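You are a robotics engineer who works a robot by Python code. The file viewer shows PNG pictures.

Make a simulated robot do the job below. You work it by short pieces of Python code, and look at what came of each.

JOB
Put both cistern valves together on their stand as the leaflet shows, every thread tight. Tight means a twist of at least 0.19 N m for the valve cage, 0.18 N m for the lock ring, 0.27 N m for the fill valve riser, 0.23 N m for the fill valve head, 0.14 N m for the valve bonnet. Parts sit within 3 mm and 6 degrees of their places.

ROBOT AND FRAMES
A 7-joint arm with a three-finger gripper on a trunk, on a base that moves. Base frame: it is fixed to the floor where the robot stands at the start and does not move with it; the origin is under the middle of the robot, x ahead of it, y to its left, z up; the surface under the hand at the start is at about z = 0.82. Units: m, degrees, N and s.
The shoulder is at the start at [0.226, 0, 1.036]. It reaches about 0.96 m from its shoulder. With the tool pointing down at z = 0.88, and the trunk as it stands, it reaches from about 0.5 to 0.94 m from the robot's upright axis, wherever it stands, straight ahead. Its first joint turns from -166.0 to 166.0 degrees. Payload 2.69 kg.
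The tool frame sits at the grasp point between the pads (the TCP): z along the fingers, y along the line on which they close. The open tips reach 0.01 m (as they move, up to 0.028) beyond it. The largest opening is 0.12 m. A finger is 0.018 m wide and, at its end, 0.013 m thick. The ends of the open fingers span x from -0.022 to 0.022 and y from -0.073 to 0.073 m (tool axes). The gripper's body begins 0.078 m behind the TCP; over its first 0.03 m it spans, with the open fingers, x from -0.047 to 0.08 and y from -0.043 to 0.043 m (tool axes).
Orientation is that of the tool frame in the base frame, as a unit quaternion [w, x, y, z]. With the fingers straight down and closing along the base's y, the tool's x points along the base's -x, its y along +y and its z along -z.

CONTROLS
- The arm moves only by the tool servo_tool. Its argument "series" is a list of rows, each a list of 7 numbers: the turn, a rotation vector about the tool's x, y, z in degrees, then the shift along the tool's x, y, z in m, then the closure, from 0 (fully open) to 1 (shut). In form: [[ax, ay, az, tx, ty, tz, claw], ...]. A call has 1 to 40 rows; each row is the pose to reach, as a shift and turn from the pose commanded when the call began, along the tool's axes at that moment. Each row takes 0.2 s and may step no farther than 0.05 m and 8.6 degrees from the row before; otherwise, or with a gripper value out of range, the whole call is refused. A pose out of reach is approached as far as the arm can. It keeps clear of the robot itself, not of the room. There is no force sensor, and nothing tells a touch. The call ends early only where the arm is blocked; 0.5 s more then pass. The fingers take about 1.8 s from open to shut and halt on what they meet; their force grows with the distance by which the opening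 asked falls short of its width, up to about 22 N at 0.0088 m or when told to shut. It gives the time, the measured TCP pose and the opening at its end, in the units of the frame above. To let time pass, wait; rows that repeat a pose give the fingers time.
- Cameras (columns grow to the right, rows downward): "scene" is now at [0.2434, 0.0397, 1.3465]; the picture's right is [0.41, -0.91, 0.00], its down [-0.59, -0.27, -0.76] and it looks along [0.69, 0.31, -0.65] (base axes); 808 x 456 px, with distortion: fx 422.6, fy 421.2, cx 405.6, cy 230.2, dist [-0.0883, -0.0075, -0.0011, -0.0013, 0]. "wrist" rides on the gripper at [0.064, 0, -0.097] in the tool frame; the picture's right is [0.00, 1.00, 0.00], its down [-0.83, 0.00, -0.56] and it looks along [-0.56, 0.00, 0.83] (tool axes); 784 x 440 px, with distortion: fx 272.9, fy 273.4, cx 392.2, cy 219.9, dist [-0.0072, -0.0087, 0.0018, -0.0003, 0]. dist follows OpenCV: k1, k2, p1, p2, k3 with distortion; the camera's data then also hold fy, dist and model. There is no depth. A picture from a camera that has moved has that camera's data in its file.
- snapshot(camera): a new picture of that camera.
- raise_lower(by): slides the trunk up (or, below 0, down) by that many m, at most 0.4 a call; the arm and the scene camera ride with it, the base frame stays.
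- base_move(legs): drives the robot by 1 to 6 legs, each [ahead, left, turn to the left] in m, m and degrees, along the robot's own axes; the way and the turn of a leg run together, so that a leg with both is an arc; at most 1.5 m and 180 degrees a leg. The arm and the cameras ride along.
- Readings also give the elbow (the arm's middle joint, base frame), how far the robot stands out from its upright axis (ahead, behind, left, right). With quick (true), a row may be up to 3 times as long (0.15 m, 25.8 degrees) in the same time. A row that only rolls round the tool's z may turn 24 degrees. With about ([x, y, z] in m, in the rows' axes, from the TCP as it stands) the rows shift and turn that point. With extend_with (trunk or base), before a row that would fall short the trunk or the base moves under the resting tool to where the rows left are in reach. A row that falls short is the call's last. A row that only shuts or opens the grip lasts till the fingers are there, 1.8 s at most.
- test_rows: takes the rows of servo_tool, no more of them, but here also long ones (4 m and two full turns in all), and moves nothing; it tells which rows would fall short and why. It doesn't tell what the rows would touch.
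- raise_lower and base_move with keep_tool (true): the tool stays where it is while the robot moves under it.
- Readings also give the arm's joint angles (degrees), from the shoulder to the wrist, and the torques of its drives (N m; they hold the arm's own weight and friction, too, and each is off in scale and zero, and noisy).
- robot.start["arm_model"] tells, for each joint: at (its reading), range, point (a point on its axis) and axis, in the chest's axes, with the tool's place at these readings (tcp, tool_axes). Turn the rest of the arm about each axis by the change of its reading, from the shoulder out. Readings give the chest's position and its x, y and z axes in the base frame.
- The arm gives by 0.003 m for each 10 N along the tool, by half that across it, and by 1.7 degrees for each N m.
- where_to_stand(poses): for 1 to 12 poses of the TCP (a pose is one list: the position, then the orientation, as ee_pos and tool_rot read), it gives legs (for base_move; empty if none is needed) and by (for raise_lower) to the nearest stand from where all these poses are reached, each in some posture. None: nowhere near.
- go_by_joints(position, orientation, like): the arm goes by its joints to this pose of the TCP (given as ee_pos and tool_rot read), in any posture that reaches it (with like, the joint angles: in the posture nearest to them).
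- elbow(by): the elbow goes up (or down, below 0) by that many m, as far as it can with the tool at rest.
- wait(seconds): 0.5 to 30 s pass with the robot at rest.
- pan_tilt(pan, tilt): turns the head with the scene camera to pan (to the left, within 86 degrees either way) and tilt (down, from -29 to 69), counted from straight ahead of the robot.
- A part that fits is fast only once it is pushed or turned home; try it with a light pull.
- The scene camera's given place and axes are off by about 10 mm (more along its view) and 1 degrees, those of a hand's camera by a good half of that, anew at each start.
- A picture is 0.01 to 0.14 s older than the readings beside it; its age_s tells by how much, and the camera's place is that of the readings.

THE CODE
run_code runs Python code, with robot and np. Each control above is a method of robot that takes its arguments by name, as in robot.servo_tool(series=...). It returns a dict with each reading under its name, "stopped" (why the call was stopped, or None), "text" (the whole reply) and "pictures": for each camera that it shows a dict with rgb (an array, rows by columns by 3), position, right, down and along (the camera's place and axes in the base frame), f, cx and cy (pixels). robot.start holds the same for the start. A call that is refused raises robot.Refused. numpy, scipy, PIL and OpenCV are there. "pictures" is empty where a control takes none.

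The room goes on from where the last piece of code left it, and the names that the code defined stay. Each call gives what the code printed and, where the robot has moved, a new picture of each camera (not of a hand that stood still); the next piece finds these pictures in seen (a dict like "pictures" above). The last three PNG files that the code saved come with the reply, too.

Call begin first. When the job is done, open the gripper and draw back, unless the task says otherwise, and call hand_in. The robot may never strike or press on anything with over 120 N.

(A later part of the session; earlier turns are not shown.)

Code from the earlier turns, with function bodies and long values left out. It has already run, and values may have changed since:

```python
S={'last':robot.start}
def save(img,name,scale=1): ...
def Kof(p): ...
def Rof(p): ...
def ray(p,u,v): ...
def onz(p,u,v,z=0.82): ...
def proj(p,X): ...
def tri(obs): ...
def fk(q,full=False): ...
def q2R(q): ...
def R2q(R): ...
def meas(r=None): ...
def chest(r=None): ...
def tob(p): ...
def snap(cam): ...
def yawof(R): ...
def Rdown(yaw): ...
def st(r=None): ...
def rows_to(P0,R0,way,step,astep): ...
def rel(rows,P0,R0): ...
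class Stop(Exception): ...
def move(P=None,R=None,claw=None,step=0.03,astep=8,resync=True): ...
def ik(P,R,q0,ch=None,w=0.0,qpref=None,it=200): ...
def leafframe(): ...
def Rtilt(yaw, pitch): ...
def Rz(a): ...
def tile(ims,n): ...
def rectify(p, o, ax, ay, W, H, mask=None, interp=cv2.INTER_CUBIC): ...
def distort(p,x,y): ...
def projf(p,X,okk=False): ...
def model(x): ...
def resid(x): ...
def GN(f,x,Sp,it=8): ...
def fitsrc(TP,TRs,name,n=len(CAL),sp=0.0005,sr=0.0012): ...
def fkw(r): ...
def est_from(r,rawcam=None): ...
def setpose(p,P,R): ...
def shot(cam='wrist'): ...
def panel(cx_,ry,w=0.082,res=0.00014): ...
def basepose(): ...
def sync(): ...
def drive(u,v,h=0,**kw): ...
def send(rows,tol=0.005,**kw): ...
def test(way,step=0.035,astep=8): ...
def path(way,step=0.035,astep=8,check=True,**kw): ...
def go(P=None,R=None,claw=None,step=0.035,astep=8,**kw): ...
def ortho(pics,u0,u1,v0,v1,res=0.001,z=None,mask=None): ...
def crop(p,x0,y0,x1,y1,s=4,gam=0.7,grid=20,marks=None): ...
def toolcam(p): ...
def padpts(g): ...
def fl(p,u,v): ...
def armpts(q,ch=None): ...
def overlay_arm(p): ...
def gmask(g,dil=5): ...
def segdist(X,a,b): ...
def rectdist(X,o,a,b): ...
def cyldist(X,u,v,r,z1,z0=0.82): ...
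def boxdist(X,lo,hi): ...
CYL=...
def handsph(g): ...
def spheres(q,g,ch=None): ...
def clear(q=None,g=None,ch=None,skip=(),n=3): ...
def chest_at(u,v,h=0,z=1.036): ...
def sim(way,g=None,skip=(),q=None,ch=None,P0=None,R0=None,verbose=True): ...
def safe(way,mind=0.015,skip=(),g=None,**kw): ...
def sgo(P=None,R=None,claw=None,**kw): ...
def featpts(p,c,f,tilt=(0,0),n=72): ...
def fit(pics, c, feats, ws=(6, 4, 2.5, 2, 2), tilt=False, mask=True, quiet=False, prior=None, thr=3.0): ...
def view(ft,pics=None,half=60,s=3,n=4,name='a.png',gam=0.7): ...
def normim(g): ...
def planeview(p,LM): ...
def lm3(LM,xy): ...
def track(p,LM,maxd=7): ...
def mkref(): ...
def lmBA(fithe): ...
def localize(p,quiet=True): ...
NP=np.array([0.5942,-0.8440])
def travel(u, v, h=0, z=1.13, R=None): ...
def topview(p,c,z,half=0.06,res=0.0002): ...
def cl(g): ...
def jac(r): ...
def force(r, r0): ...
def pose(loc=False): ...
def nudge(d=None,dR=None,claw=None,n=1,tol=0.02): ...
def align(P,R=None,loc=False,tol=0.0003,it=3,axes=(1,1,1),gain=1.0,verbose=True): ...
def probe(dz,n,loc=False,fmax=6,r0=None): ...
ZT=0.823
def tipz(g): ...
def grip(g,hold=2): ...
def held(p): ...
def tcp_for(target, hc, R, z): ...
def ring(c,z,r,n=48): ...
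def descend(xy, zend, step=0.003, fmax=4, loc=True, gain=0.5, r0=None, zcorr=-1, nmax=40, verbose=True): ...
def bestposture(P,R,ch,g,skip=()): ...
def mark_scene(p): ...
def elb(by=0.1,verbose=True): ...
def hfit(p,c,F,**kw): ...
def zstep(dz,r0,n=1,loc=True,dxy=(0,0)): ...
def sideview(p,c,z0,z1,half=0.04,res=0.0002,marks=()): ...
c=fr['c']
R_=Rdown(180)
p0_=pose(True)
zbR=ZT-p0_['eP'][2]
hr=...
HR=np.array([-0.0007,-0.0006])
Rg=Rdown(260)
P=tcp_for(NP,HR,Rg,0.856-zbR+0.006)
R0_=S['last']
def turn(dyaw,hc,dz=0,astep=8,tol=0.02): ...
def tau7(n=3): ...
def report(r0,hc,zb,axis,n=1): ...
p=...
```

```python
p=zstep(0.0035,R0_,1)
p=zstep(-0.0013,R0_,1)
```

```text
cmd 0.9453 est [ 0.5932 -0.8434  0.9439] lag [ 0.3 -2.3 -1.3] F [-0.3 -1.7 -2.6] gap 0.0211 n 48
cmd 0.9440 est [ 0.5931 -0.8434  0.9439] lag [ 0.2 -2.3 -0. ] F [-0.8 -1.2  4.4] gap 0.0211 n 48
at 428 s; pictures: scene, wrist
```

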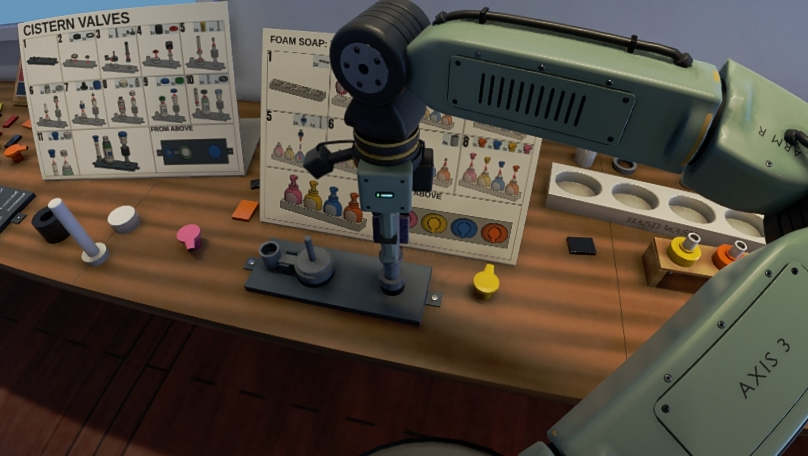

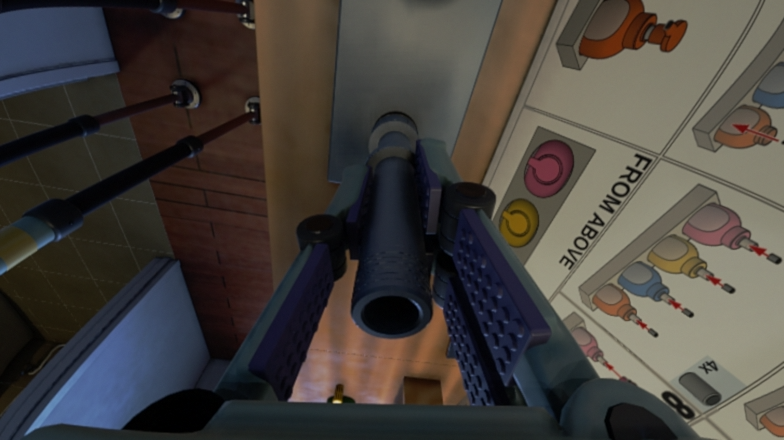

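```python
def regrip(gopen,gclose,hc,j7to=-160,lift=0):
    send([(S['P'],S['R'],cl(gopen))],tol=0.02)
    d=S['last']['joint angles'][6]-j7to
    turn(d,hc)
    r0=robot.wait(seconds=0.5);S['last']=r0
    send([(S['P'],S['R'],cl(gclose))],tol=0.02);S['last']=robot.wait(seconds=0.5)
    return r0
def stroke(hc,axis,r0,pitch=0.002,inc=65,j7max=162,tstop=0.22,zb=0,n=2):
    p,t=report(r0,hc,zb,axis,1);z0=p['eP'][2];tot=0
    while True:
        d=min(inc,j7max-S['last']['joint angles'][6])
        if d<3: break
        turn(-d,hc,-pitch*d/360);tot+=d;p,t=report(r0,hc,zb,axis,n)
        if t>tstop: break
    print('stroke %.0f deg, dz %.2f mm'%(tot,(p['eP'][2]-z0)*1e3));return p,t
print(sim([(None,Rdown(200),None),(None,Rdown(300),None),(None,Rdown(400),None),(None,Rdown(420),None)],g=0.036))
for k in range(2):
    r0=regrip(0.036,0.011,HR);nudge([0,0,-0.0005])
    p,t=stroke(HR,NP,r0,zb=zbR)
    if t>0.22: break
    nudge([0,0,0.0005])
ft=fit([p],NP,[('top',.9905,.0072,'z'),('top',.9905,.0107,'z')],mask=False,prior=lambda x:(x[:2]-NP)*1e5)
```

```text
sim [(0.071, 'flush', 'fing'), (0.079, 'stand', 'fing'), (0.089, 'rib1', 'hand')] q [  42.   85.  -62.  127.  103. -115. -152.] err 0.0
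([(0.071, 'flush', 'fing'), (0.079, 'stand', 'fing'), (0.089, 'rib1', 'hand')], array([  41.7055,   84.9295,  -62.229 ,  127.3533,  103.4965, -115.    , -152.424 ]), np.float64(1.0536796298415148e-06))
j7 -155.4 yaw 57.9 ylag 0.02 bottom 0.8515 ax err [0.  0.4] zlag 0.8 F [ 0.3 -0.1  4.1] t7 0.060 gap 0.0214 n 36
j7 -94.4 yaw 352.9 ylag 0.08 bottom 0.8511 ax err [-0.3 -0.8] zlag 0.7 F [ 0.7 -3.4  2.1] t7 0.110 gap 0.0214 n 0
j7 -29.5 yaw 288.0 ylag 0.13 bottom 0.8512 ax err [-0.2 -0.6] zlag 1.2 F [2.9 0.  5.2] t7 0.100 gap 0.0214 n 100
j7 36.2 yaw 222.6 ylag -0.24 bottom 0.8507 ax err [-0.7 -0. ] zlag 1.1 F [ 0.5 -3.2  6.1] t7 0.090 gap 0.0214 n 58
j7 100.6 yaw 158.0 ylag 0.17 bottom 0.8501 ax err [-0.3 -0. ] zlag 0.8 F [ 0.3  0.2 -0.7] t7 0.050 gap 0.0214 n 64
j7 161.1 yaw 96.4 ylag -0.09 bottom 0.8497 ax err [-0.4  0.3] zlag 0.8 F [2.1 0.5 2.6] t7 0.100 gap 0.0214 n 47
stroke 321 deg, dz -1.76 mm
j7 -154.4 yaw 57.7 ylag -0.08 bottom 0.8490 ax err [0.4 0.8] zlag 0.1 F [ 1.9 -0.8 -1.1] t7 0.070 gap 0.0215 n 33
j7 -92.8 yaw 352.5 ylag -0.21 bottom 0.8493 ax err [-0.2 -0.4] zlag 0.8 F [ 3.8 -2.   3.8] t7 0.125 gap 0.0215 n 0
j7 -29.4 yaw 287.8 ylag 0.02 bottom 0.8489 ax err [-0.1 -0.9] zlag 0.7 F [ 1.  -2.8  3.5] t7 0.130 gap 0.0215 n 98
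j7 35.9 yaw 222.5 ylag -0.23 bottom 0.8484 ax err [-0.9 -0.4] zlag 0.6 F [-2.8 -1.1  2.8] t7 0.110 gap 0.0215 n 53
j7 100.9 yaw 157.7 ylag -0.07 bottom 0.8478 ax err [-0.7  0.1] zlag 0.3 F [-0.3  3.1  3. ] t7 0.115 gap 0.0215 n 63
j7 161.1 yaw 96.4 ylag -0.21 bottom 0.8474 ax err [-0.3  0.7] zlag 0.3 F [-0.1  0.8  2.9] t7 0.105 gap 0.0215 n 45
stroke 321 deg, dz -1.52 mm
c [ 0.594 -0.844] tilt  [('top', np.float64(0.9906), 0.0072), ('top', np.float64(0.9907), 0.0107)] med px 0.22 n 125
at 479 s; pictures: scene, wrist
```

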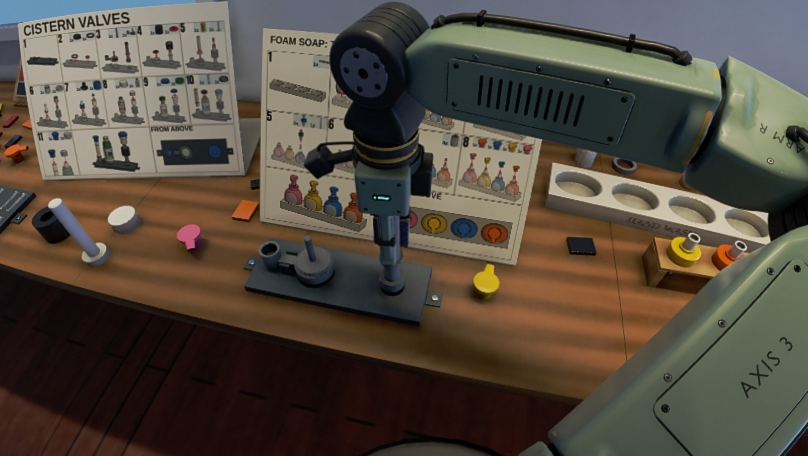

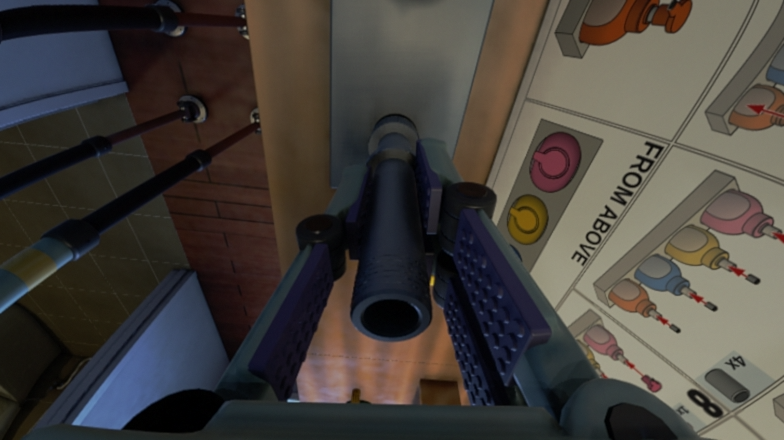

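```python
def topz(p,axis,z,rs):
    return fit([p],axis,[('top',z,r_,'z') for r_ in rs],mask=False,prior=lambda x:(x[:2]-axis)*1e5,quiet=True)['F'][0][1]
zt=0.9906
for k in range(3):
    r0=regrip(0.036,0.011,HR);nudge([0,0,-0.0005])
    p,t=stroke(HR,NP,r0,zb=zbR,inc=40,tstop=0.19)
    zt=topz(p,NP,zt-0.0012,(.0072,.0107));print('top',zt)
    if t>0.19: break
    nudge([0,0,0.0005])
```

```text
j7 -154.4 yaw 57.6 ylag -0.10 bottom 0.8475 ax err [-0.4 -0.1] zlag 0.4 F [ 2.1 -0.9  0.5] t7 0.090 gap 0.0213 n 31
j7 -116.6 yaw 17.7 ylag 0.01 bottom 0.8477 ax err [-0.8 -0.9] zlag 0.8 F [ 0.7 -3.   2.6] t7 0.115 gap 0.0213 n 0
j7 -79.3 yaw 337.9 ylag 0.25 bottom 0.8475 ax err [-0.3 -0.1] zlag 0.8 F [-0.2  2.8 -0.3] t7 0.080 gap 0.0213 n 40
j7 -39.1 yaw 297.7 ylag 0.07 bottom 0.8474 ax err [-0.2 -0. ] zlag 0.9 F [-0.5  1.1  4.2] t7 0.110 gap 0.0213 n 106
j7 1.4 yaw 257.6 ylag -0.09 bottom 0.8470 ax err [-0.1  0. ] zlag 0.7 F [-0.3  0.2  3.5] t7 0.065 gap 0.0213 n 53
j7 41.1 yaw 217.6 ylag -0.07 bottom 0.8467 ax err [-0.1  0.1] zlag 0.7 F [-0.3  0.4  4. ] t7 0.125 gap 0.0213 n 48
j7 81.4 yaw 177.8 ylag 0.12 bottom 0.8464 ax err [ 0.2 -0.1] zlag 0.6 F [-0.2  0.4  3.2] t7 0.090 gap 0.0213 n 31
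j7 121.2 yaw 137.5 ylag -0.17 bottom 0.8459 ax err [-0.  -0.3] zlag 0.3 F [ 0.7 -2.6  3.1] t7 0.085 gap 0.0213 n 65
j7 160.1 yaw 97.6 ylag -0.09 bottom 0.8457 ax err [-0.5 -0.2] zlag 0.4 F [ 3.  -4.2  1.2] t7 0.080 gap 0.0213 n 43
stroke 320 deg, dz -1.82 mm
top 0.9889646624368502
j7 -155.0 yaw 57.8 ylag -0.10 bottom 0.8454 ax err [0.2 0.6] zlag 0.1 F [ 0.9 -2.9  4.3] t7 0.130 gap 0.0217 n 29
j7 -116.8 yaw 18.0 ylag 0.04 bottom 0.8454 ax err [-0.  -0.5] zlag 0.3 F [ 3.8 -2.5  0.1] t7 0.115 gap 0.0217 n 0
j7 -79.6 yaw 338.2 ylag 0.24 bottom 0.8454 ax err [ 0.2 -0.4] zlag 0.6 F [ 3.1 -3.   0.5] t7 0.115 gap 0.0213 n 40
j7 -39.5 yaw 298.1 ylag 0.18 bottom 0.8453 ax err [ 0.  -0.6] zlag 0.6 F [ 3.3 -2.1  3.2] t7 0.080 gap 0.0213 n 103
j7 0.8 yaw 258.1 ylag 0.17 bottom 0.8448 ax err [-0.3 -0.7] zlag 0.4 F [ 0.5 -3.1  3.1] t7 0.100 gap 0.0213 n 51
j7 41.4 yaw 217.7 ylag -0.20 bottom 0.8446 ax err [-0.7 -0.3] zlag 0.3 F [-0.3 -0.4  3.6] t7 0.130 gap 0.0213 n 43
j7 80.3 yaw 177.9 ylag -0.07 bottom 0.8442 ax err [-0.4 -0. ] zlag 0.2 F [-2.7 -0.   1. ] t7 0.130 gap 0.0213 n 24
j7 120.8 yaw 138.0 ylag 0.05 bottom 0.8438 ax err [-0.5  0.1] zlag -0.0 F [-0.3  0.2  3.3] t7 0.135 gap 0.0213 n 64
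j7 159.8 yaw 97.9 ylag -0.09 bottom 0.8436 ax err [-0.3  0.3] zlag 0.1 F [ 0.3 -2.4  3.5] t7 0.240 gap 0.0217 n 40
stroke 320 deg, dz -1.76 mm
top 0.9874987325311401
at 532 s; pictures: scene, wrist
```

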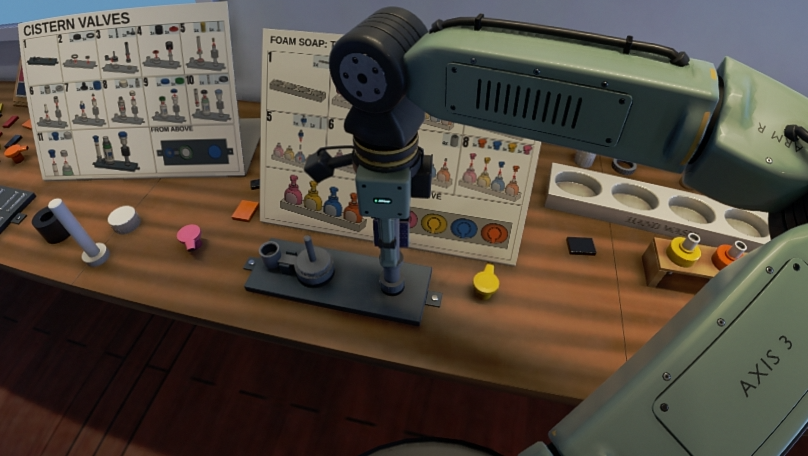

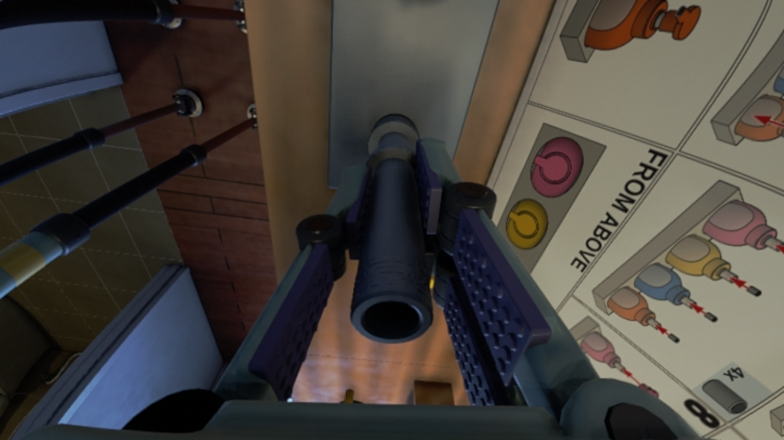

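```python
send([(S['P'],S['R'],cl(0.036))],tol=0.02)
turn(S['last']['joint angles'][6]+40,HR);print('after ccw',tau7(8))
b=[]
for i in range(4): turn(-8,HR);b.append(tau7(5))
print('idle cw',np.round(b,3),np.mean(b));T0=np.mean(b)
r0=S['last'];grip(0.011)
for i in range(8):
    turn(-5,HR);p,t=report(r0,HR,zbR,NP,5)
    if t-T0>0.42: break
```

```text
after ccw 0.06375
idle cw [0.05  0.044 0.05  0.05 ] 0.0485
gap 0.0211
j7 -0.6 yaw 261.0 ylag 0.15 bottom 0.8427 ax err [-0.2  0.2] zlag -0.9 F [2.4 0.7 0.1] t7 0.210 gap 0.0211 n 50
j7 4.1 yaw 256.3 ylag 0.40 bottom 0.8426 ax err [-0.3  0.2] zlag -1.0 F [ 2.9 -1.8  0.2] t7 0.230 gap 0.0211 n 48
j7 9.1 yaw 251.1 ylag 0.23 bottom 0.8425 ax err [0.  0.9] zlag -1.0 F [ 1.3 -2.  -4. ] t7 0.156 gap 0.0211 n 59
j7 13.6 yaw 246.3 ylag 0.44 bottom 0.8426 ax err [0.1 0.7] zlag -0.9 F [ 3.3 -2.4 -3.9] t7 0.190 gap 0.0211 n 60
j7 18.5 yaw 241.0 ylag 0.18 bottom 0.8427 ax err [0.2 0.9] zlag -0.8 F [ 3.2 -3.  -3.8] t7 0.208 gap 0.0211 n 60
j7 23.2 yaw 236.0 ylag 0.17 bottom 0.8427 ax err [0.  0.6] zlag -0.8 F [ 2.4 -3.6 -1.4] t7 0.210 gap 0.0211 n 54
j7 27.9 yaw 230.9 ylag 0.07 bottom 0.8428 ax err [-0.1  0.3] zlag -0.7 F [ 3.2 -3.1 -3.1] t7 0.226 gap 0.0211 n 48
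j7 32.8 yaw 226.0 ylag 0.19 bottom 0.8428 ax err [0.4 0.7] zlag -0.7 F [ 3.6 -3.  -3.1] t7 0.180 gap 0.0211 n 47
at 575 s; pictures: scene, wrist
```

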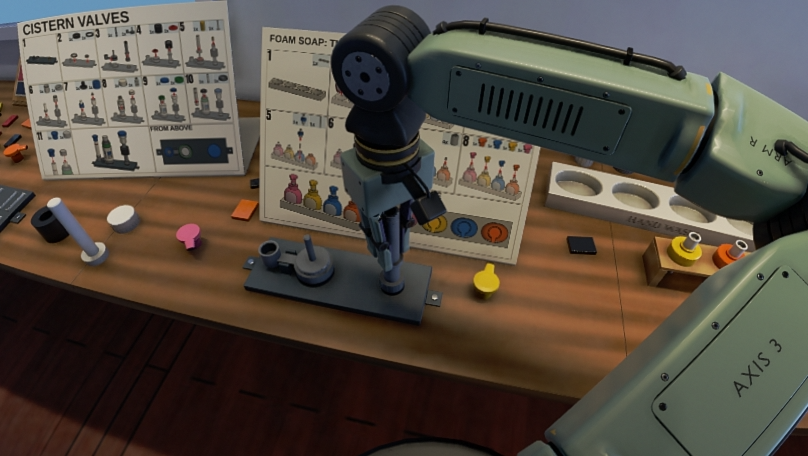

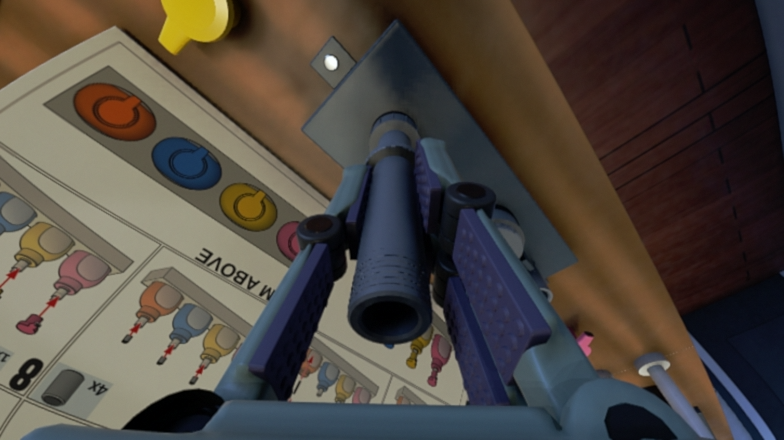

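```python
T0=0.055
send([(S['P'],S['R'],cl(0.046))],tol=0.02);turn(40,HR);p=pose(True)
fc=fit([p],NP,[('near',.901,.0158,'z'),('near',.896,.0158,'z'),('top',.9873,.0072,'z'),('near',.861,.017,'z')],prior=lambda x:(x[:2]-NP)*1e5,ws=(2,1.5,1.5),mask=False)
view(fc,half=130,s=4,gam=0.5)
save(np.hstack([sideview(p,NP,0.83,1.0,res=0.0002)]),'b.png');st()
```

```text
c [ 0.5939 -0.844 ] tilt  [('near', np.float64(0.9032), 0.0158), ('near', np.float64(0.8953), 0.0158), ('top', np.float64(0.9877), 0.0072), ('near', np.float64(0.8577), 0.017)] med px 0.19 n 174
t 576.9 P [ 0.5923 -0.8437  0.9373] yaw -93.8 zax [ 0.001  0.003 -1.   ] gap 0.0462 stop None
   j [49.7, 101.7, -71.9, 128.0, 110.3, -96.6, -4.7] tau [0.8, 13.12, 9.36, -2.38, 0.33, -0.01, 0.13] base [ 0.023 -0.949] 0.2 elb [ 0.51  -1.192  1.118] trunk [-0.612, 0.001]
at 577 s; pictures: scene, wrist, a.png, b.png
```

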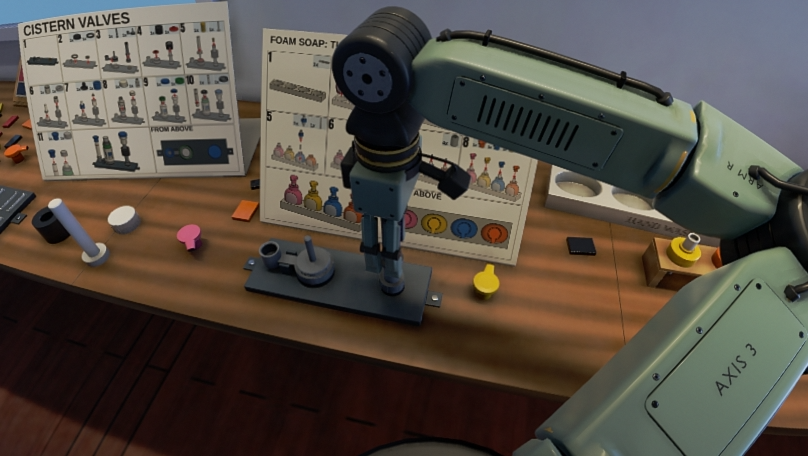

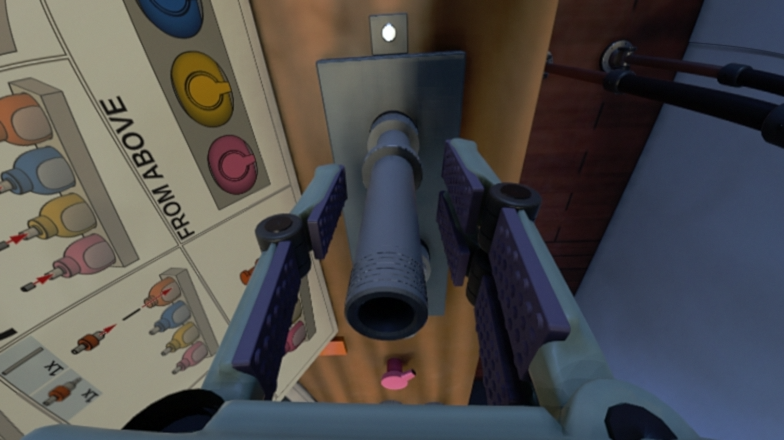

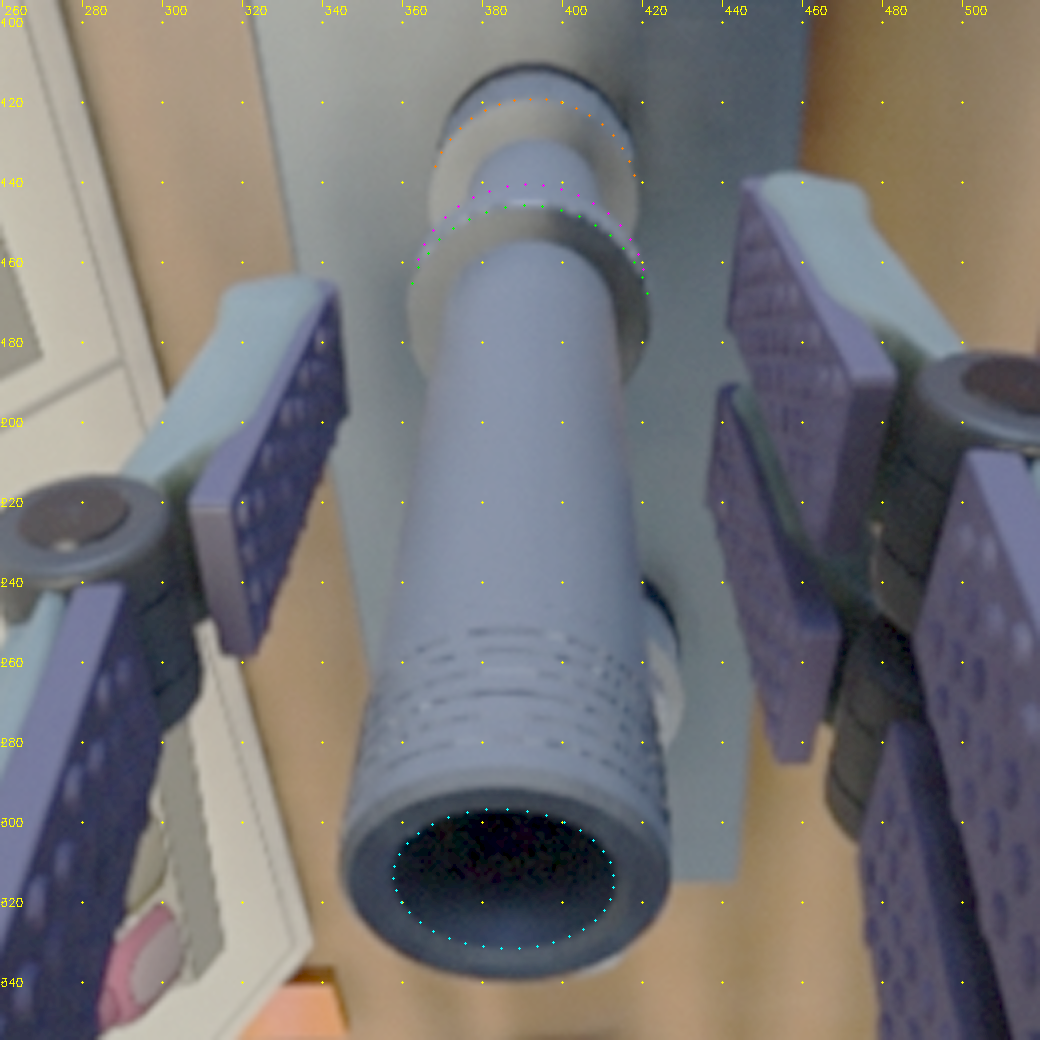

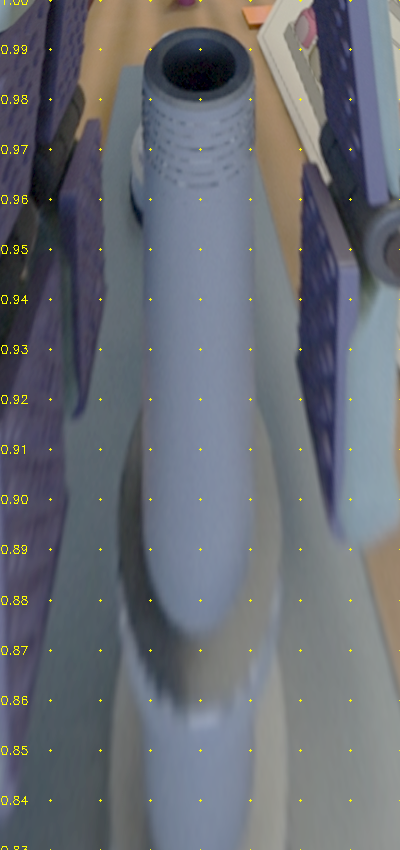

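```python
Rc=Rdown(266);P=tcp_for(NP,[0,-0.0005],Rc,0.919)
p=descend(P[:2],0.919,0.005,fmax=4,gain=0.7);p=align(P,None,loc=True,tol=0.0004,gain=0.6,it=2)
r0=S['last'];grip(0.02);HC=[0,-0.0005]
report(r0,HC,-0.076,NP,4);TP=[]
for i in range(10):
    turn(-3,HC);p,t=report(r0,HC,-0.076,NP,5);TP.append(p)
    if t-T0>0.38: break
```

```text
z 0.9317 xy err [0.  0.1] lag [-0.2 -1.6  0.4] F [ 0.3 -0.3  0. ] n 45
z 0.9267 xy err [0.9 0.2] lag [ 0.6 -1.4  0.4] F [ 0.2 -0.5  0.8] n 36
z 0.9213 xy err [-0.1  0.3] lag [ 0.2 -1.1 -0. ] F [ 0.6 -0.7  0.3] n 36
z 0.9194 xy err [-0.2 -0.4] lag [ 0.1 -1.6  0.3] F [ 0.1 -0.4  0.7] n 34
  align err [ 0.22  0.41 -0.35] 0.00 nloc 34
  align err [ 0.27  0.44 -0.36] 0.00 nloc 34
  align err [ 0.26  0.45 -0.39] 0.00 nloc 34
gap 0.0308
j7 -4.3 yaw 266.1 ylag 0.24 bottom 0.8436 ax err [-0.3 -0.5] zlag 1.0 F [-0.2 -0.2  1.2] t7 0.115 gap 0.0308 n 35
j7 -1.5 yaw 263.3 ylag 0.40 bottom 0.8435 ax err [-0.2 -0.4] zlag 0.9 F [0.2 0.8 0.9] t7 0.210 gap 0.0308 n 34
j7 1.3 yaw 260.1 ylag 0.22 bottom 0.8435 ax err [-0.2 -0.3] zlag 0.9 F [ 0.2 -0.2  1.4] t7 0.250 gap 0.0308 n 35
j7 4.1 yaw 257.2 ylag 0.39 bottom 0.8435 ax err [-0.2 -0.3] zlag 0.9 F [0.2 0.1 1.1] t7 0.254 gap 0.0308 n 40
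j7 7.0 yaw 254.2 ylag 0.30 bottom 0.8435 ax err [-0.3 -0.4] zlag 0.9 F [-0.4 -0.1  1.4] t7 0.276 gap 0.0308 n 44
j7 9.8 yaw 251.3 ylag 0.47 bottom 0.8434 ax err [-0.3 -0.4] zlag 0.8 F [-0.  -0.1  3.5] t7 0.276 gap 0.0308 n 42
j7 12.6 yaw 248.3 ylag 0.48 bottom 0.8434 ax err [-0.3 -0.4] zlag 0.8 F [-3.  -1.4  4.9] t7 0.322 gap 0.0308 n 44
j7 15.5 yaw 245.3 ylag 0.49 bottom 0.8433 ax err [-0.3 -0.3] zlag 0.7 F [-2.7 -4.   3.2] t7 0.330 gap 0.0314 n 40
j7 18.4 yaw 242.3 ylag 0.48 bottom 0.8433 ax err [-0.4 -0.4] zlag 0.7 F [-2.9 -1.6  3.9] t7 0.354 gap 0.0314 n 38
j7 21.1 yaw 239.2 ylag 0.39 bottom 0.8432 ax err [-0.2 -0.3] zlag 0.6 F [-3.3 -1.1  2.5] t7 0.264 gap 0.0314 n 33
j7 24.1 yaw 236.2 ylag 0.38 bottom 0.8431 ax err [-0.  0.] zlag 0.5 F [ 0.1 -0.1  3.2] t7 0.318 gap 0.0314 n 33
at 608 s; pictures: scene, wrist
```

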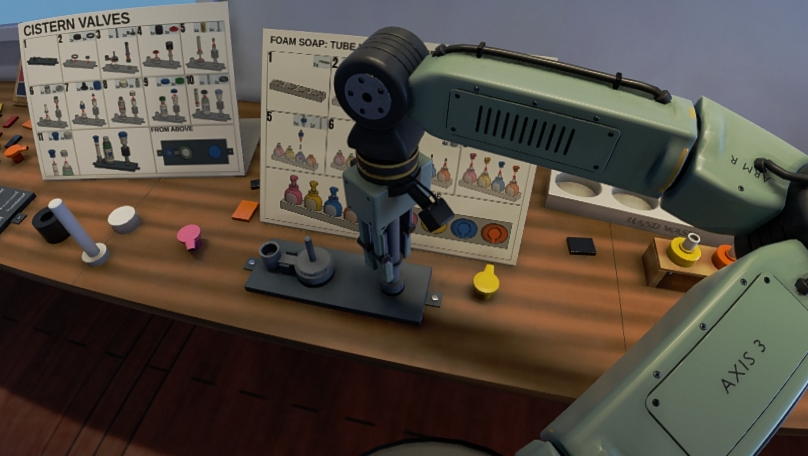

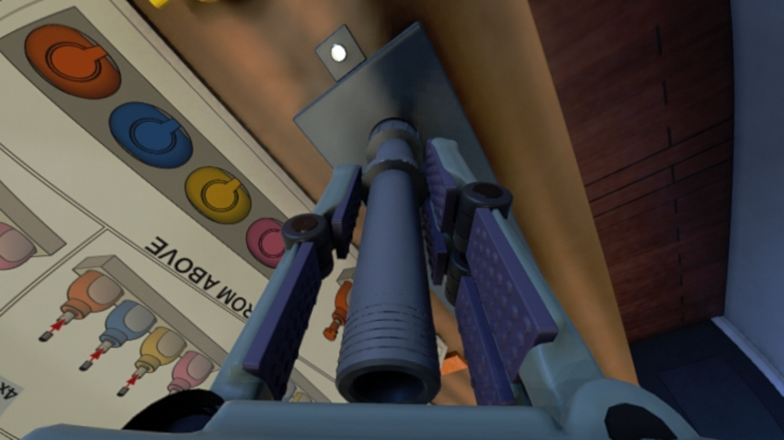

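```python
send([(S['P'],S['R'],cl(0.044))],tol=0.02);nudge([0,0,0.015],n=3);turn(28,HC)
P=tcp_for(NP,[0,-0.0006],S['R'],0.932);p=align(P,None,loc=True,tol=0.0005,gain=0.7,it=2)
r0=S['last'];grip(0.0195)
p=zstep(-0.002,r0,5)
```

```text
align err [ 0.17  0.08 -1.99] 0.00 nloc 48
  align err [ 0.05  0.05 -0.91] 0.00 nloc 48
  align err [0.01 0.07 0.19] 0.00 nloc 47
gap 0.021
cmd 0.9296 est [ 0.5947 -0.8442  0.931 ] lag [-0.2 -2.   1.4] F [-0.7 -0.6  4. ] gap 0.021 n 47
cmd 0.9276 est [ 0.5948 -0.8444  0.9299] lag [-0.1 -2.1  2.3] F [-2.7 -0.4  3. ] gap 0.021 n 45
cmd 0.9256 est [ 0.5948 -0.8443  0.9295] lag [-0.1 -2.   3.9] F [-3. -1. 12.] gap 0.021 n 44
cmd 0.9236 est [ 0.5948 -0.8442  0.9293] lag [-0.1 -2.   5.7] F [-3.2 -1.  17. ] gap 0.021 n 44
cmd 0.9216 est [ 0.5948 -0.8443  0.9292] lag [-0.1 -2.   7.7] F [-3.4 -1.2 19.8] gap 0.021 n 43
at 616 s; pictures: scene, wrist
```

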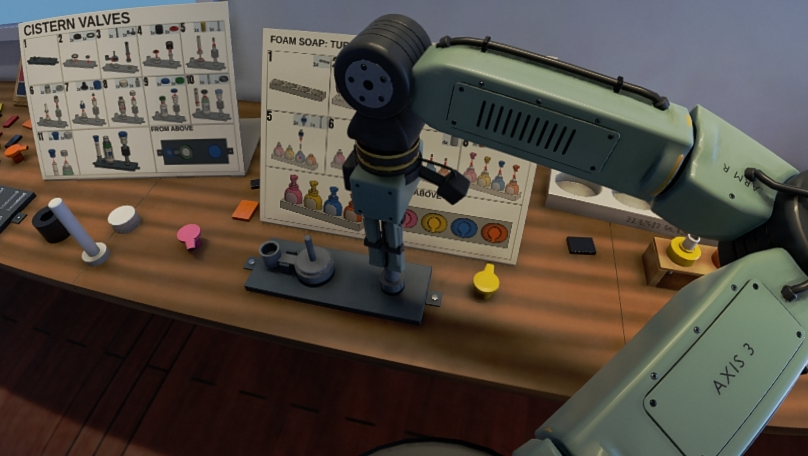

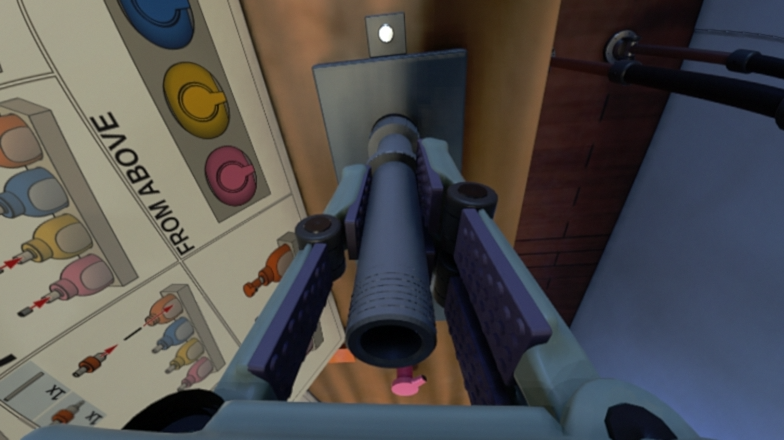

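```python
p=zstep(-0.002,r0,2);grip(0.011);report(r0,HR,-0.085,NP,4);TP=[]
for i in range(10):
    turn(-2,HR,tol=0.03);p,t=report(r0,HR,-0.085,NP,6);TP.append(p)
    if t-T0>0.38: break
```

```text
cmd 0.9196 est [ 0.5947 -0.8443  0.9292] lag [-0.1 -2.1  9.6] F [-3.  -1.5 24.5] gap 0.021 n 44
cmd 0.9176 est [ 0.5947 -0.8442  0.9292] lag [-0.2 -2.  11.6] F [-2.4 -3.7 29.3] gap 0.021 n 44
gap 0.021
j7 -2.6 yaw 263.9 ylag 0.07 bottom 0.8441 ax err [-0.1  0.5] zlag 11.5 F [-3.1 -2.  30.1] t7 0.062 gap 0.0209 n 44
j7 -0.7 yaw 262.1 ylag 0.23 bottom 0.8441 ax err [-0.1  0.6] zlag 11.5 F [ 0.2 -3.9 27.6] t7 0.300 gap 0.0207 n 46
j7 1.0 yaw 260.3 ylag 0.42 bottom 0.8441 ax err [-0.1  0.5] zlag 11.5 F [-0.4 -1.  30.8] t7 0.313 gap 0.0212 n 47
j7 3.1 yaw 258.1 ylag 0.26 bottom 0.8441 ax err [-0.1  0.4] zlag 11.5 F [-0.5 -0.8 27.6] t7 0.325 gap 0.0212 n 43
j7 4.8 yaw 256.3 ylag 0.45 bottom 0.8440 ax err [-0.   0.4] zlag 11.4 F [-2.4 -4.2 30.2] t7 0.343 gap 0.0212 n 43
j7 7.0 yaw 254.1 ylag 0.29 bottom 0.8441 ax err [0.  0.5] zlag 11.6 F [-0.2 -3.5 27.2] t7 0.380 gap 0.0208 n 46
j7 8.7 yaw 252.3 ylag 0.47 bottom 0.8441 ax err [0.1 0.5] zlag 11.5 F [-0.3 -3.7 27. ] t7 0.395 gap 0.0207 n 50
j7 10.7 yaw 250.2 ylag 0.37 bottom 0.8441 ax err [0.  0.3] zlag 11.5 F [-1.  -1.3 27.6] t7 0.382 gap 0.0211 n 49
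j7 12.4 yaw 248.3 ylag 0.41 bottom 0.8441 ax err [0.  0.2] zlag 11.5 F [-0.1 -4.3 29.3] t7 0.400 gap 0.0211 n 52
j7 14.3 yaw 246.3 ylag 0.46 bottom 0.8441 ax err [0.  0.2] zlag 11.5 F [-2.7 -4.3 29.4] t7 0.402 gap 0.0211 n 50
j7 16.3 yaw 244.2 ylag 0.39 bottom 0.8441 ax err [0.  0.2] zlag 11.5 F [-2.3 -4.1 27.6] t7 0.368 gap 0.0211 n 47
at 650 s; pictures: scene, wrist
```

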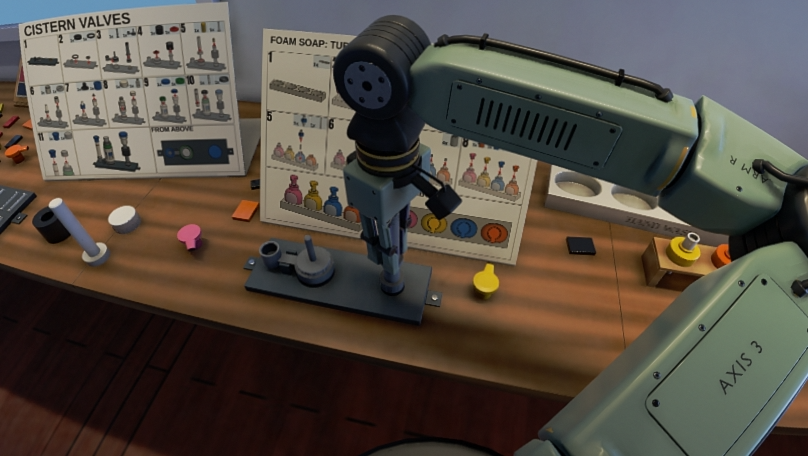

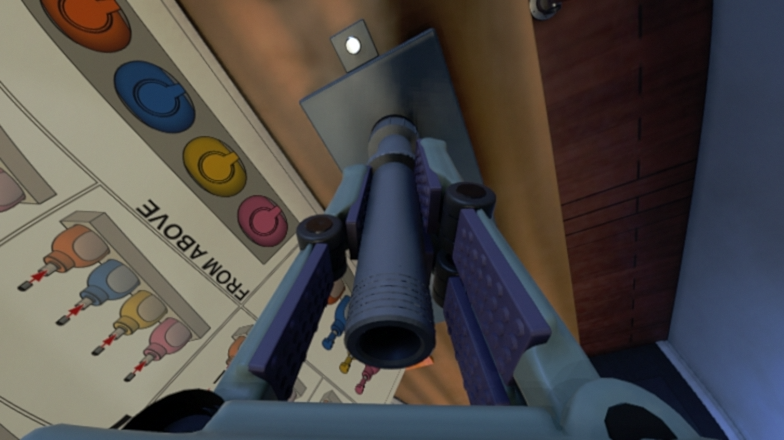

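```python
nudge([0,0,0.011],n=4,tol=0.03);grip(0.045);nudge([0,0,0.10],n=5);p=pose(True)
CYL['fill']=(NP[0],NP[1],0.012,0.988)
print('top',topz(p,NP,0.9873,(.0072,.0107)))
travel(0.03,-0.33,R=Rdown(180))
V=[]
for P,y in (([0.578,-0.255,1.02],180),([0.578,-0.255,0.94],180),([0.578,-0.255,0.94],120)):
    sgo(P,Rdown(y),0.35);V.append(pose())
st();print(clear())
save(np.hstack([crop(a,330,60,460,230,3,0.5) for a in V]),'a.png')
```

```text
gap 0.045
top 0.9867059024488957
t 662.0 P [ 0.6178 -0.2349  1.1327] yaw 178.7 zax [ 0.001 -0.003 -1.   ] gap 0.045 stop None
   j [49.5, 119.5, -56.7, 105.9, 129.5, -109.0, 72.2] tau [0.58, 11.59, 8.42, -4.17, 0.42, 0.12, 0.06] base [ 0.045 -0.316] -1.4 elb [ 0.482 -0.541  1.228] trunk [-0.612, 0.001]
t 666.5 P [ 0.579  -0.2534  0.9397] yaw 120.1 zax [-0.    -0.003 -1.   ] gap 0.0779 stop None
   j [58.6, 109.5, -71.5, 133.6, 116.7, -89.4, 136.7] tau [1.02, 10.77, 8.5, -3.17, 0.35, 0.0, 0.05] base [ 0.045 -0.316] -1.4 elb [ 0.467 -0.595  1.16 ] trunk [-0.612, 0.001]
[(0.044, 'float', 'fing'), (0.055, 'stem', 'fing'), (0.117, 'cist', 'fing')]
at 666 s; pictures: scene, wrist, a.png
```

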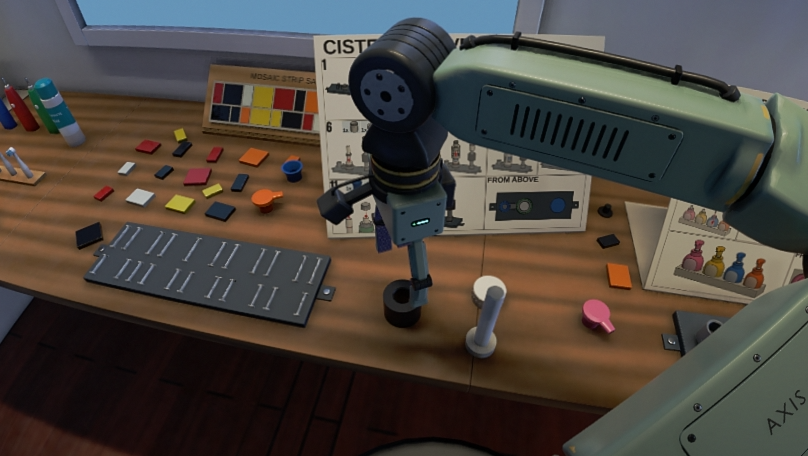

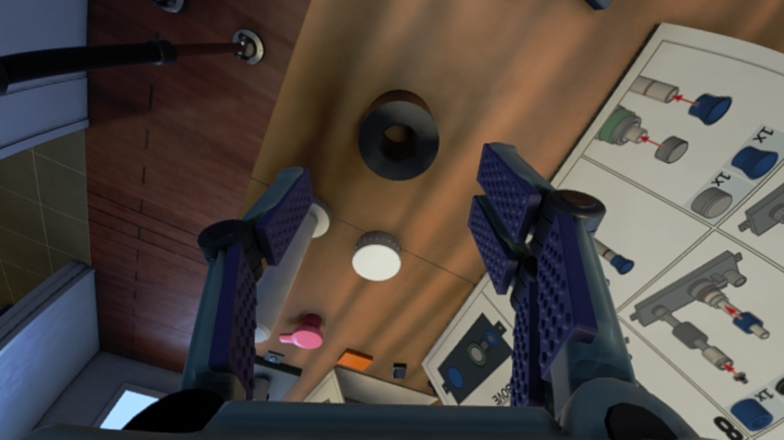

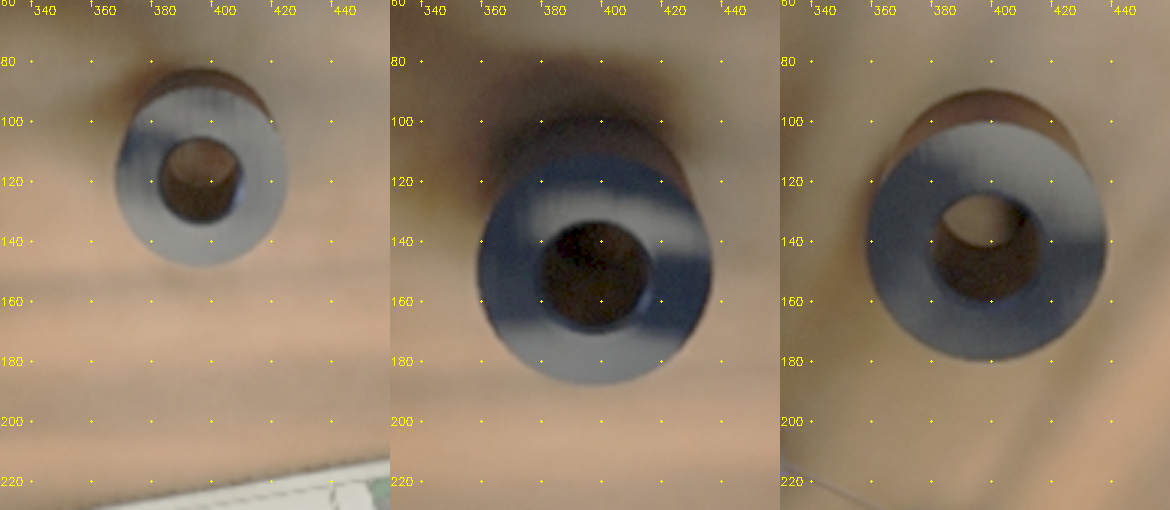

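```python
X=tri([(V[0],396.5,119),(V[1],397.5,151),(V[2],398,141.5)]);print(X);X=X[0]
ff=fit(V,X[:2],[('top',X[2],.0255,'zr'),('top',X[2],.012,'zr'),('near',ZT,.0255,'')],ws=(3,2,2));a1=view(ff,half=60,s=3,name=None)
c=ff['c'];ztop=ff['F'][0][1];Rf=ff['F'][0][2];hF=ztop-ZT;print(hF)
R_=Rdown(180)
def pick(c,zg,gopen,gclose,R,zhover,lift=0.04,loc=False,skip=(),step=0.008,**kw):
    sgo([c[0],c[1],zhover],R,cl(gopen),skip=skip,**kw)
    p=descend(c,zg+0.003,step,fmax=6,loc=loc,gain=0.7,verbose=False)
    if S['Fl'] and S['Fl'][-1][2]>6: raise Stop('touch')
    p=descend(c,zg,0.003,fmax=5,loc=loc,gain=0.5)
    grip(gclose);p0=pose(loc);nudge([0,0,min(lift,0.012)],n=3)
    if lift>0.012: nudge([0,0,lift-0.012],n=int(np.ceil((lift-0.012)/0.015)))
    p=pose(loc);print('grasp z',p0['eP'],'gap',S['last']['finger_gap']);return p0,p
p0_,p=pick(c,ZT+0.012+0.025,2*Rf+0.014,2*Rf-0.011,R_,ztop+0.035,skip=('float',))
zbF=ZT-p0_['eP'][2]
hf=hfit(p,[0,0],[('top',zbF+hF,Rf,'r'),('top',zbF+hF,.012,'r'),('near',zbF,Rf,'')],ws=(4,2,2));a2=view(hf,half=90,s=2,name=None)
save(np.hstack([a1,a2]),'a.png');del CYL['float']
```

```text
(array([ 0.58  , -0.2509,  0.857 ]), [array([0.4, 0.2]), array([-0.5, -0.2]), array([-0.1, -0. ])])
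c [ 0.5798 -0.2506] tilt  [('top', np.float64(0.8615), np.float64(0.0259)), ('top', np.float64(0.8588), np.float64(0.0123)), ('near', 0.823, 0.0255)] med px 0.41 n 519
0.03848266229461672
z 0.8613 xy err [-0.9 -0.4] lag [-0.6  0.2 -0. ] F [-0.   0.   1.3] n None
z 0.8584 xy err [-0.3 -0.4] lag [-0.4 -0.1 -1.6] F [0.3 0.1 0.3] n None
gap 0.0515
grasp z [ 0.5795 -0.2511  0.8585] gap 0.0515
c [ 0.0005 -0.0008] tilt  [('top', np.float64(0.003), np.float64(0.0268)), ('top', np.float64(0.003), np.float64(0.0117)), ('near', np.float64(-0.0355), np.float64(0.0259))] med px 0.22 n 161
at 676 s; pictures: scene, wrist, a.png
```

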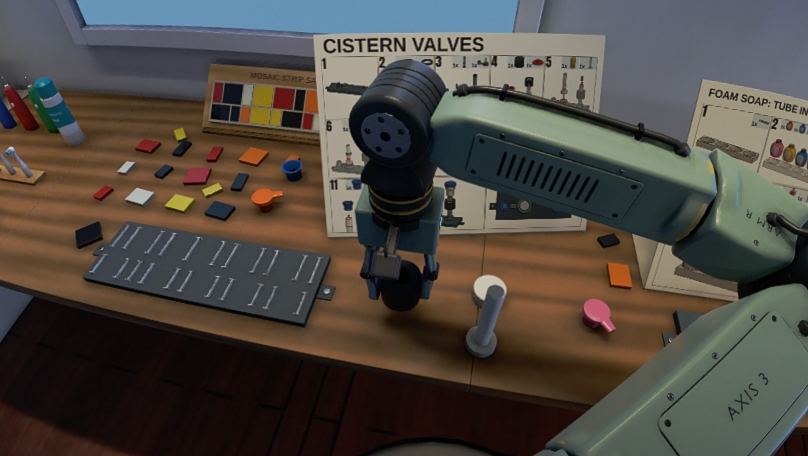

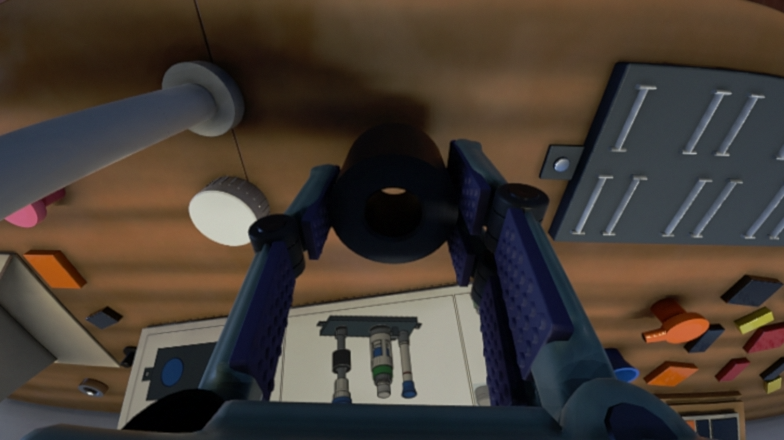

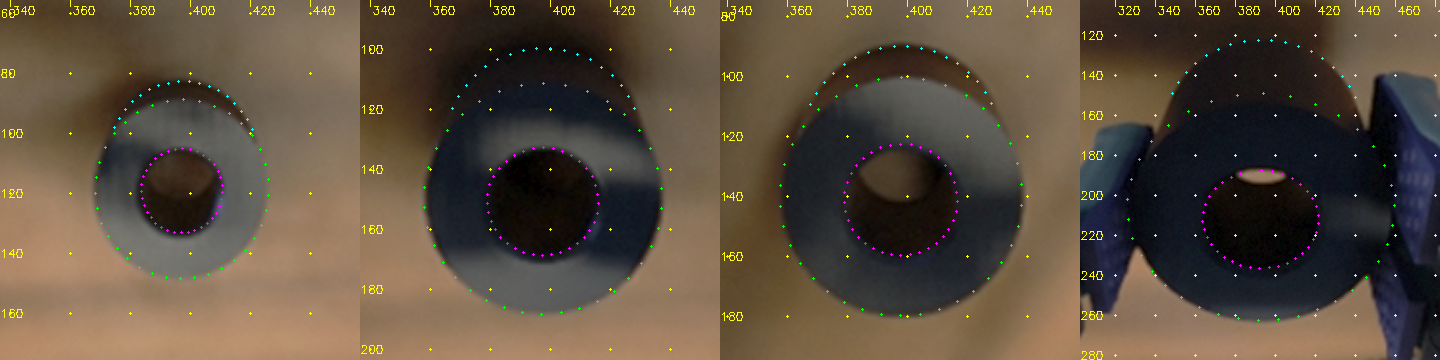

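```python
HF=np.array([0.0,-0.0007])
def hover(axis,hc,R,z,skip=(),zhigh=1.12,tol=0.0005):
    P=tcp_for(axis,hc,R,z)
    safe([([P[0],P[1],max(zhigh,z)],R,None),(P,None,None)],skip=skip)
    p=align(P,R,loc=True,tol=tol,gain=0.7,it=2);print(clear(skip=skip));return P,p
travel(0.03,-0.95)
P,p=hover(NP,HF,Rdown(180),0.9873-zbF+0.007,skip=('fill',));R0_=S['last']
p=descend(P[:2],0.9873-zbF-0.008,0.002,fmax=4,gain=0.4)
save(crop(p,310,100,480,300,4,0.5),'a.png')
```

```text
t 684.1 P [ 0.6058 -0.8889  1.1286] yaw 178.7 zax [-0.001 -0.002 -1.   ] gap 0.0515 stop None
   j [44.5, 115.1, -55.4, 104.7, 126.0, -112.9, 74.4] tau [0.14, 13.14, 8.56, -3.61, 0.39, 0.1, 0.06] base [ 0.022 -0.968] -2.6 elb [ 0.487 -1.191  1.205] trunk [-0.611, 0.002]
  align err [ 1.16 -0.48 -0.51] 0.26 nloc 70
  align err [-0.14  0.49  0.09] 0.51 nloc 70
  align err [ 0.1  -0.8   0.25] 0.29 nloc 68
[(0.119, 'flush', 'fing'), (0.132, 'rib1', 'fing'), (0.146, 'soap', 'fing')]
z 1.0280 xy err [0.1 0.1] lag [-0.7  0.4  0.5] F [-0.1 -0.5  1.2] n 69
z 1.0258 xy err [0.1 0.2] lag [-0.7  0.5  0.3] F [ 0.  -0.5  1.1] n 68
z 1.0235 xy err [0.1 0.3] lag [-0.6  0.7 -0. ] F [-0.  -0.7  0.8] n 67
z 1.0217 xy err [0.1 0.3] lag [-0.6  0.8  0.2] F [ 0.1 -0.7  0.2] n 66
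z 1.0199 xy err [-0.9 -0.5] lag [-1.5  0.1  0.5] F [ 0.3 -0.6 -0.6] n 63
z 1.0178 xy err [ 0.3 -0.2] lag [-0.7  0.2  0.3] F [ 0.  -0.8  0.4] n 62
z 1.0163 xy err [-0.1  0.9] lag [-0.9  1.2  0.8] F [ 0.  -0.7  0.7] n 59
z 1.0144 xy err [-0.6  0.2] lag [-1.5  0.9  0.4] F [ 0.2 -0.6  0.1] n 59
at 691 s; pictures: scene, wrist, a.png
```

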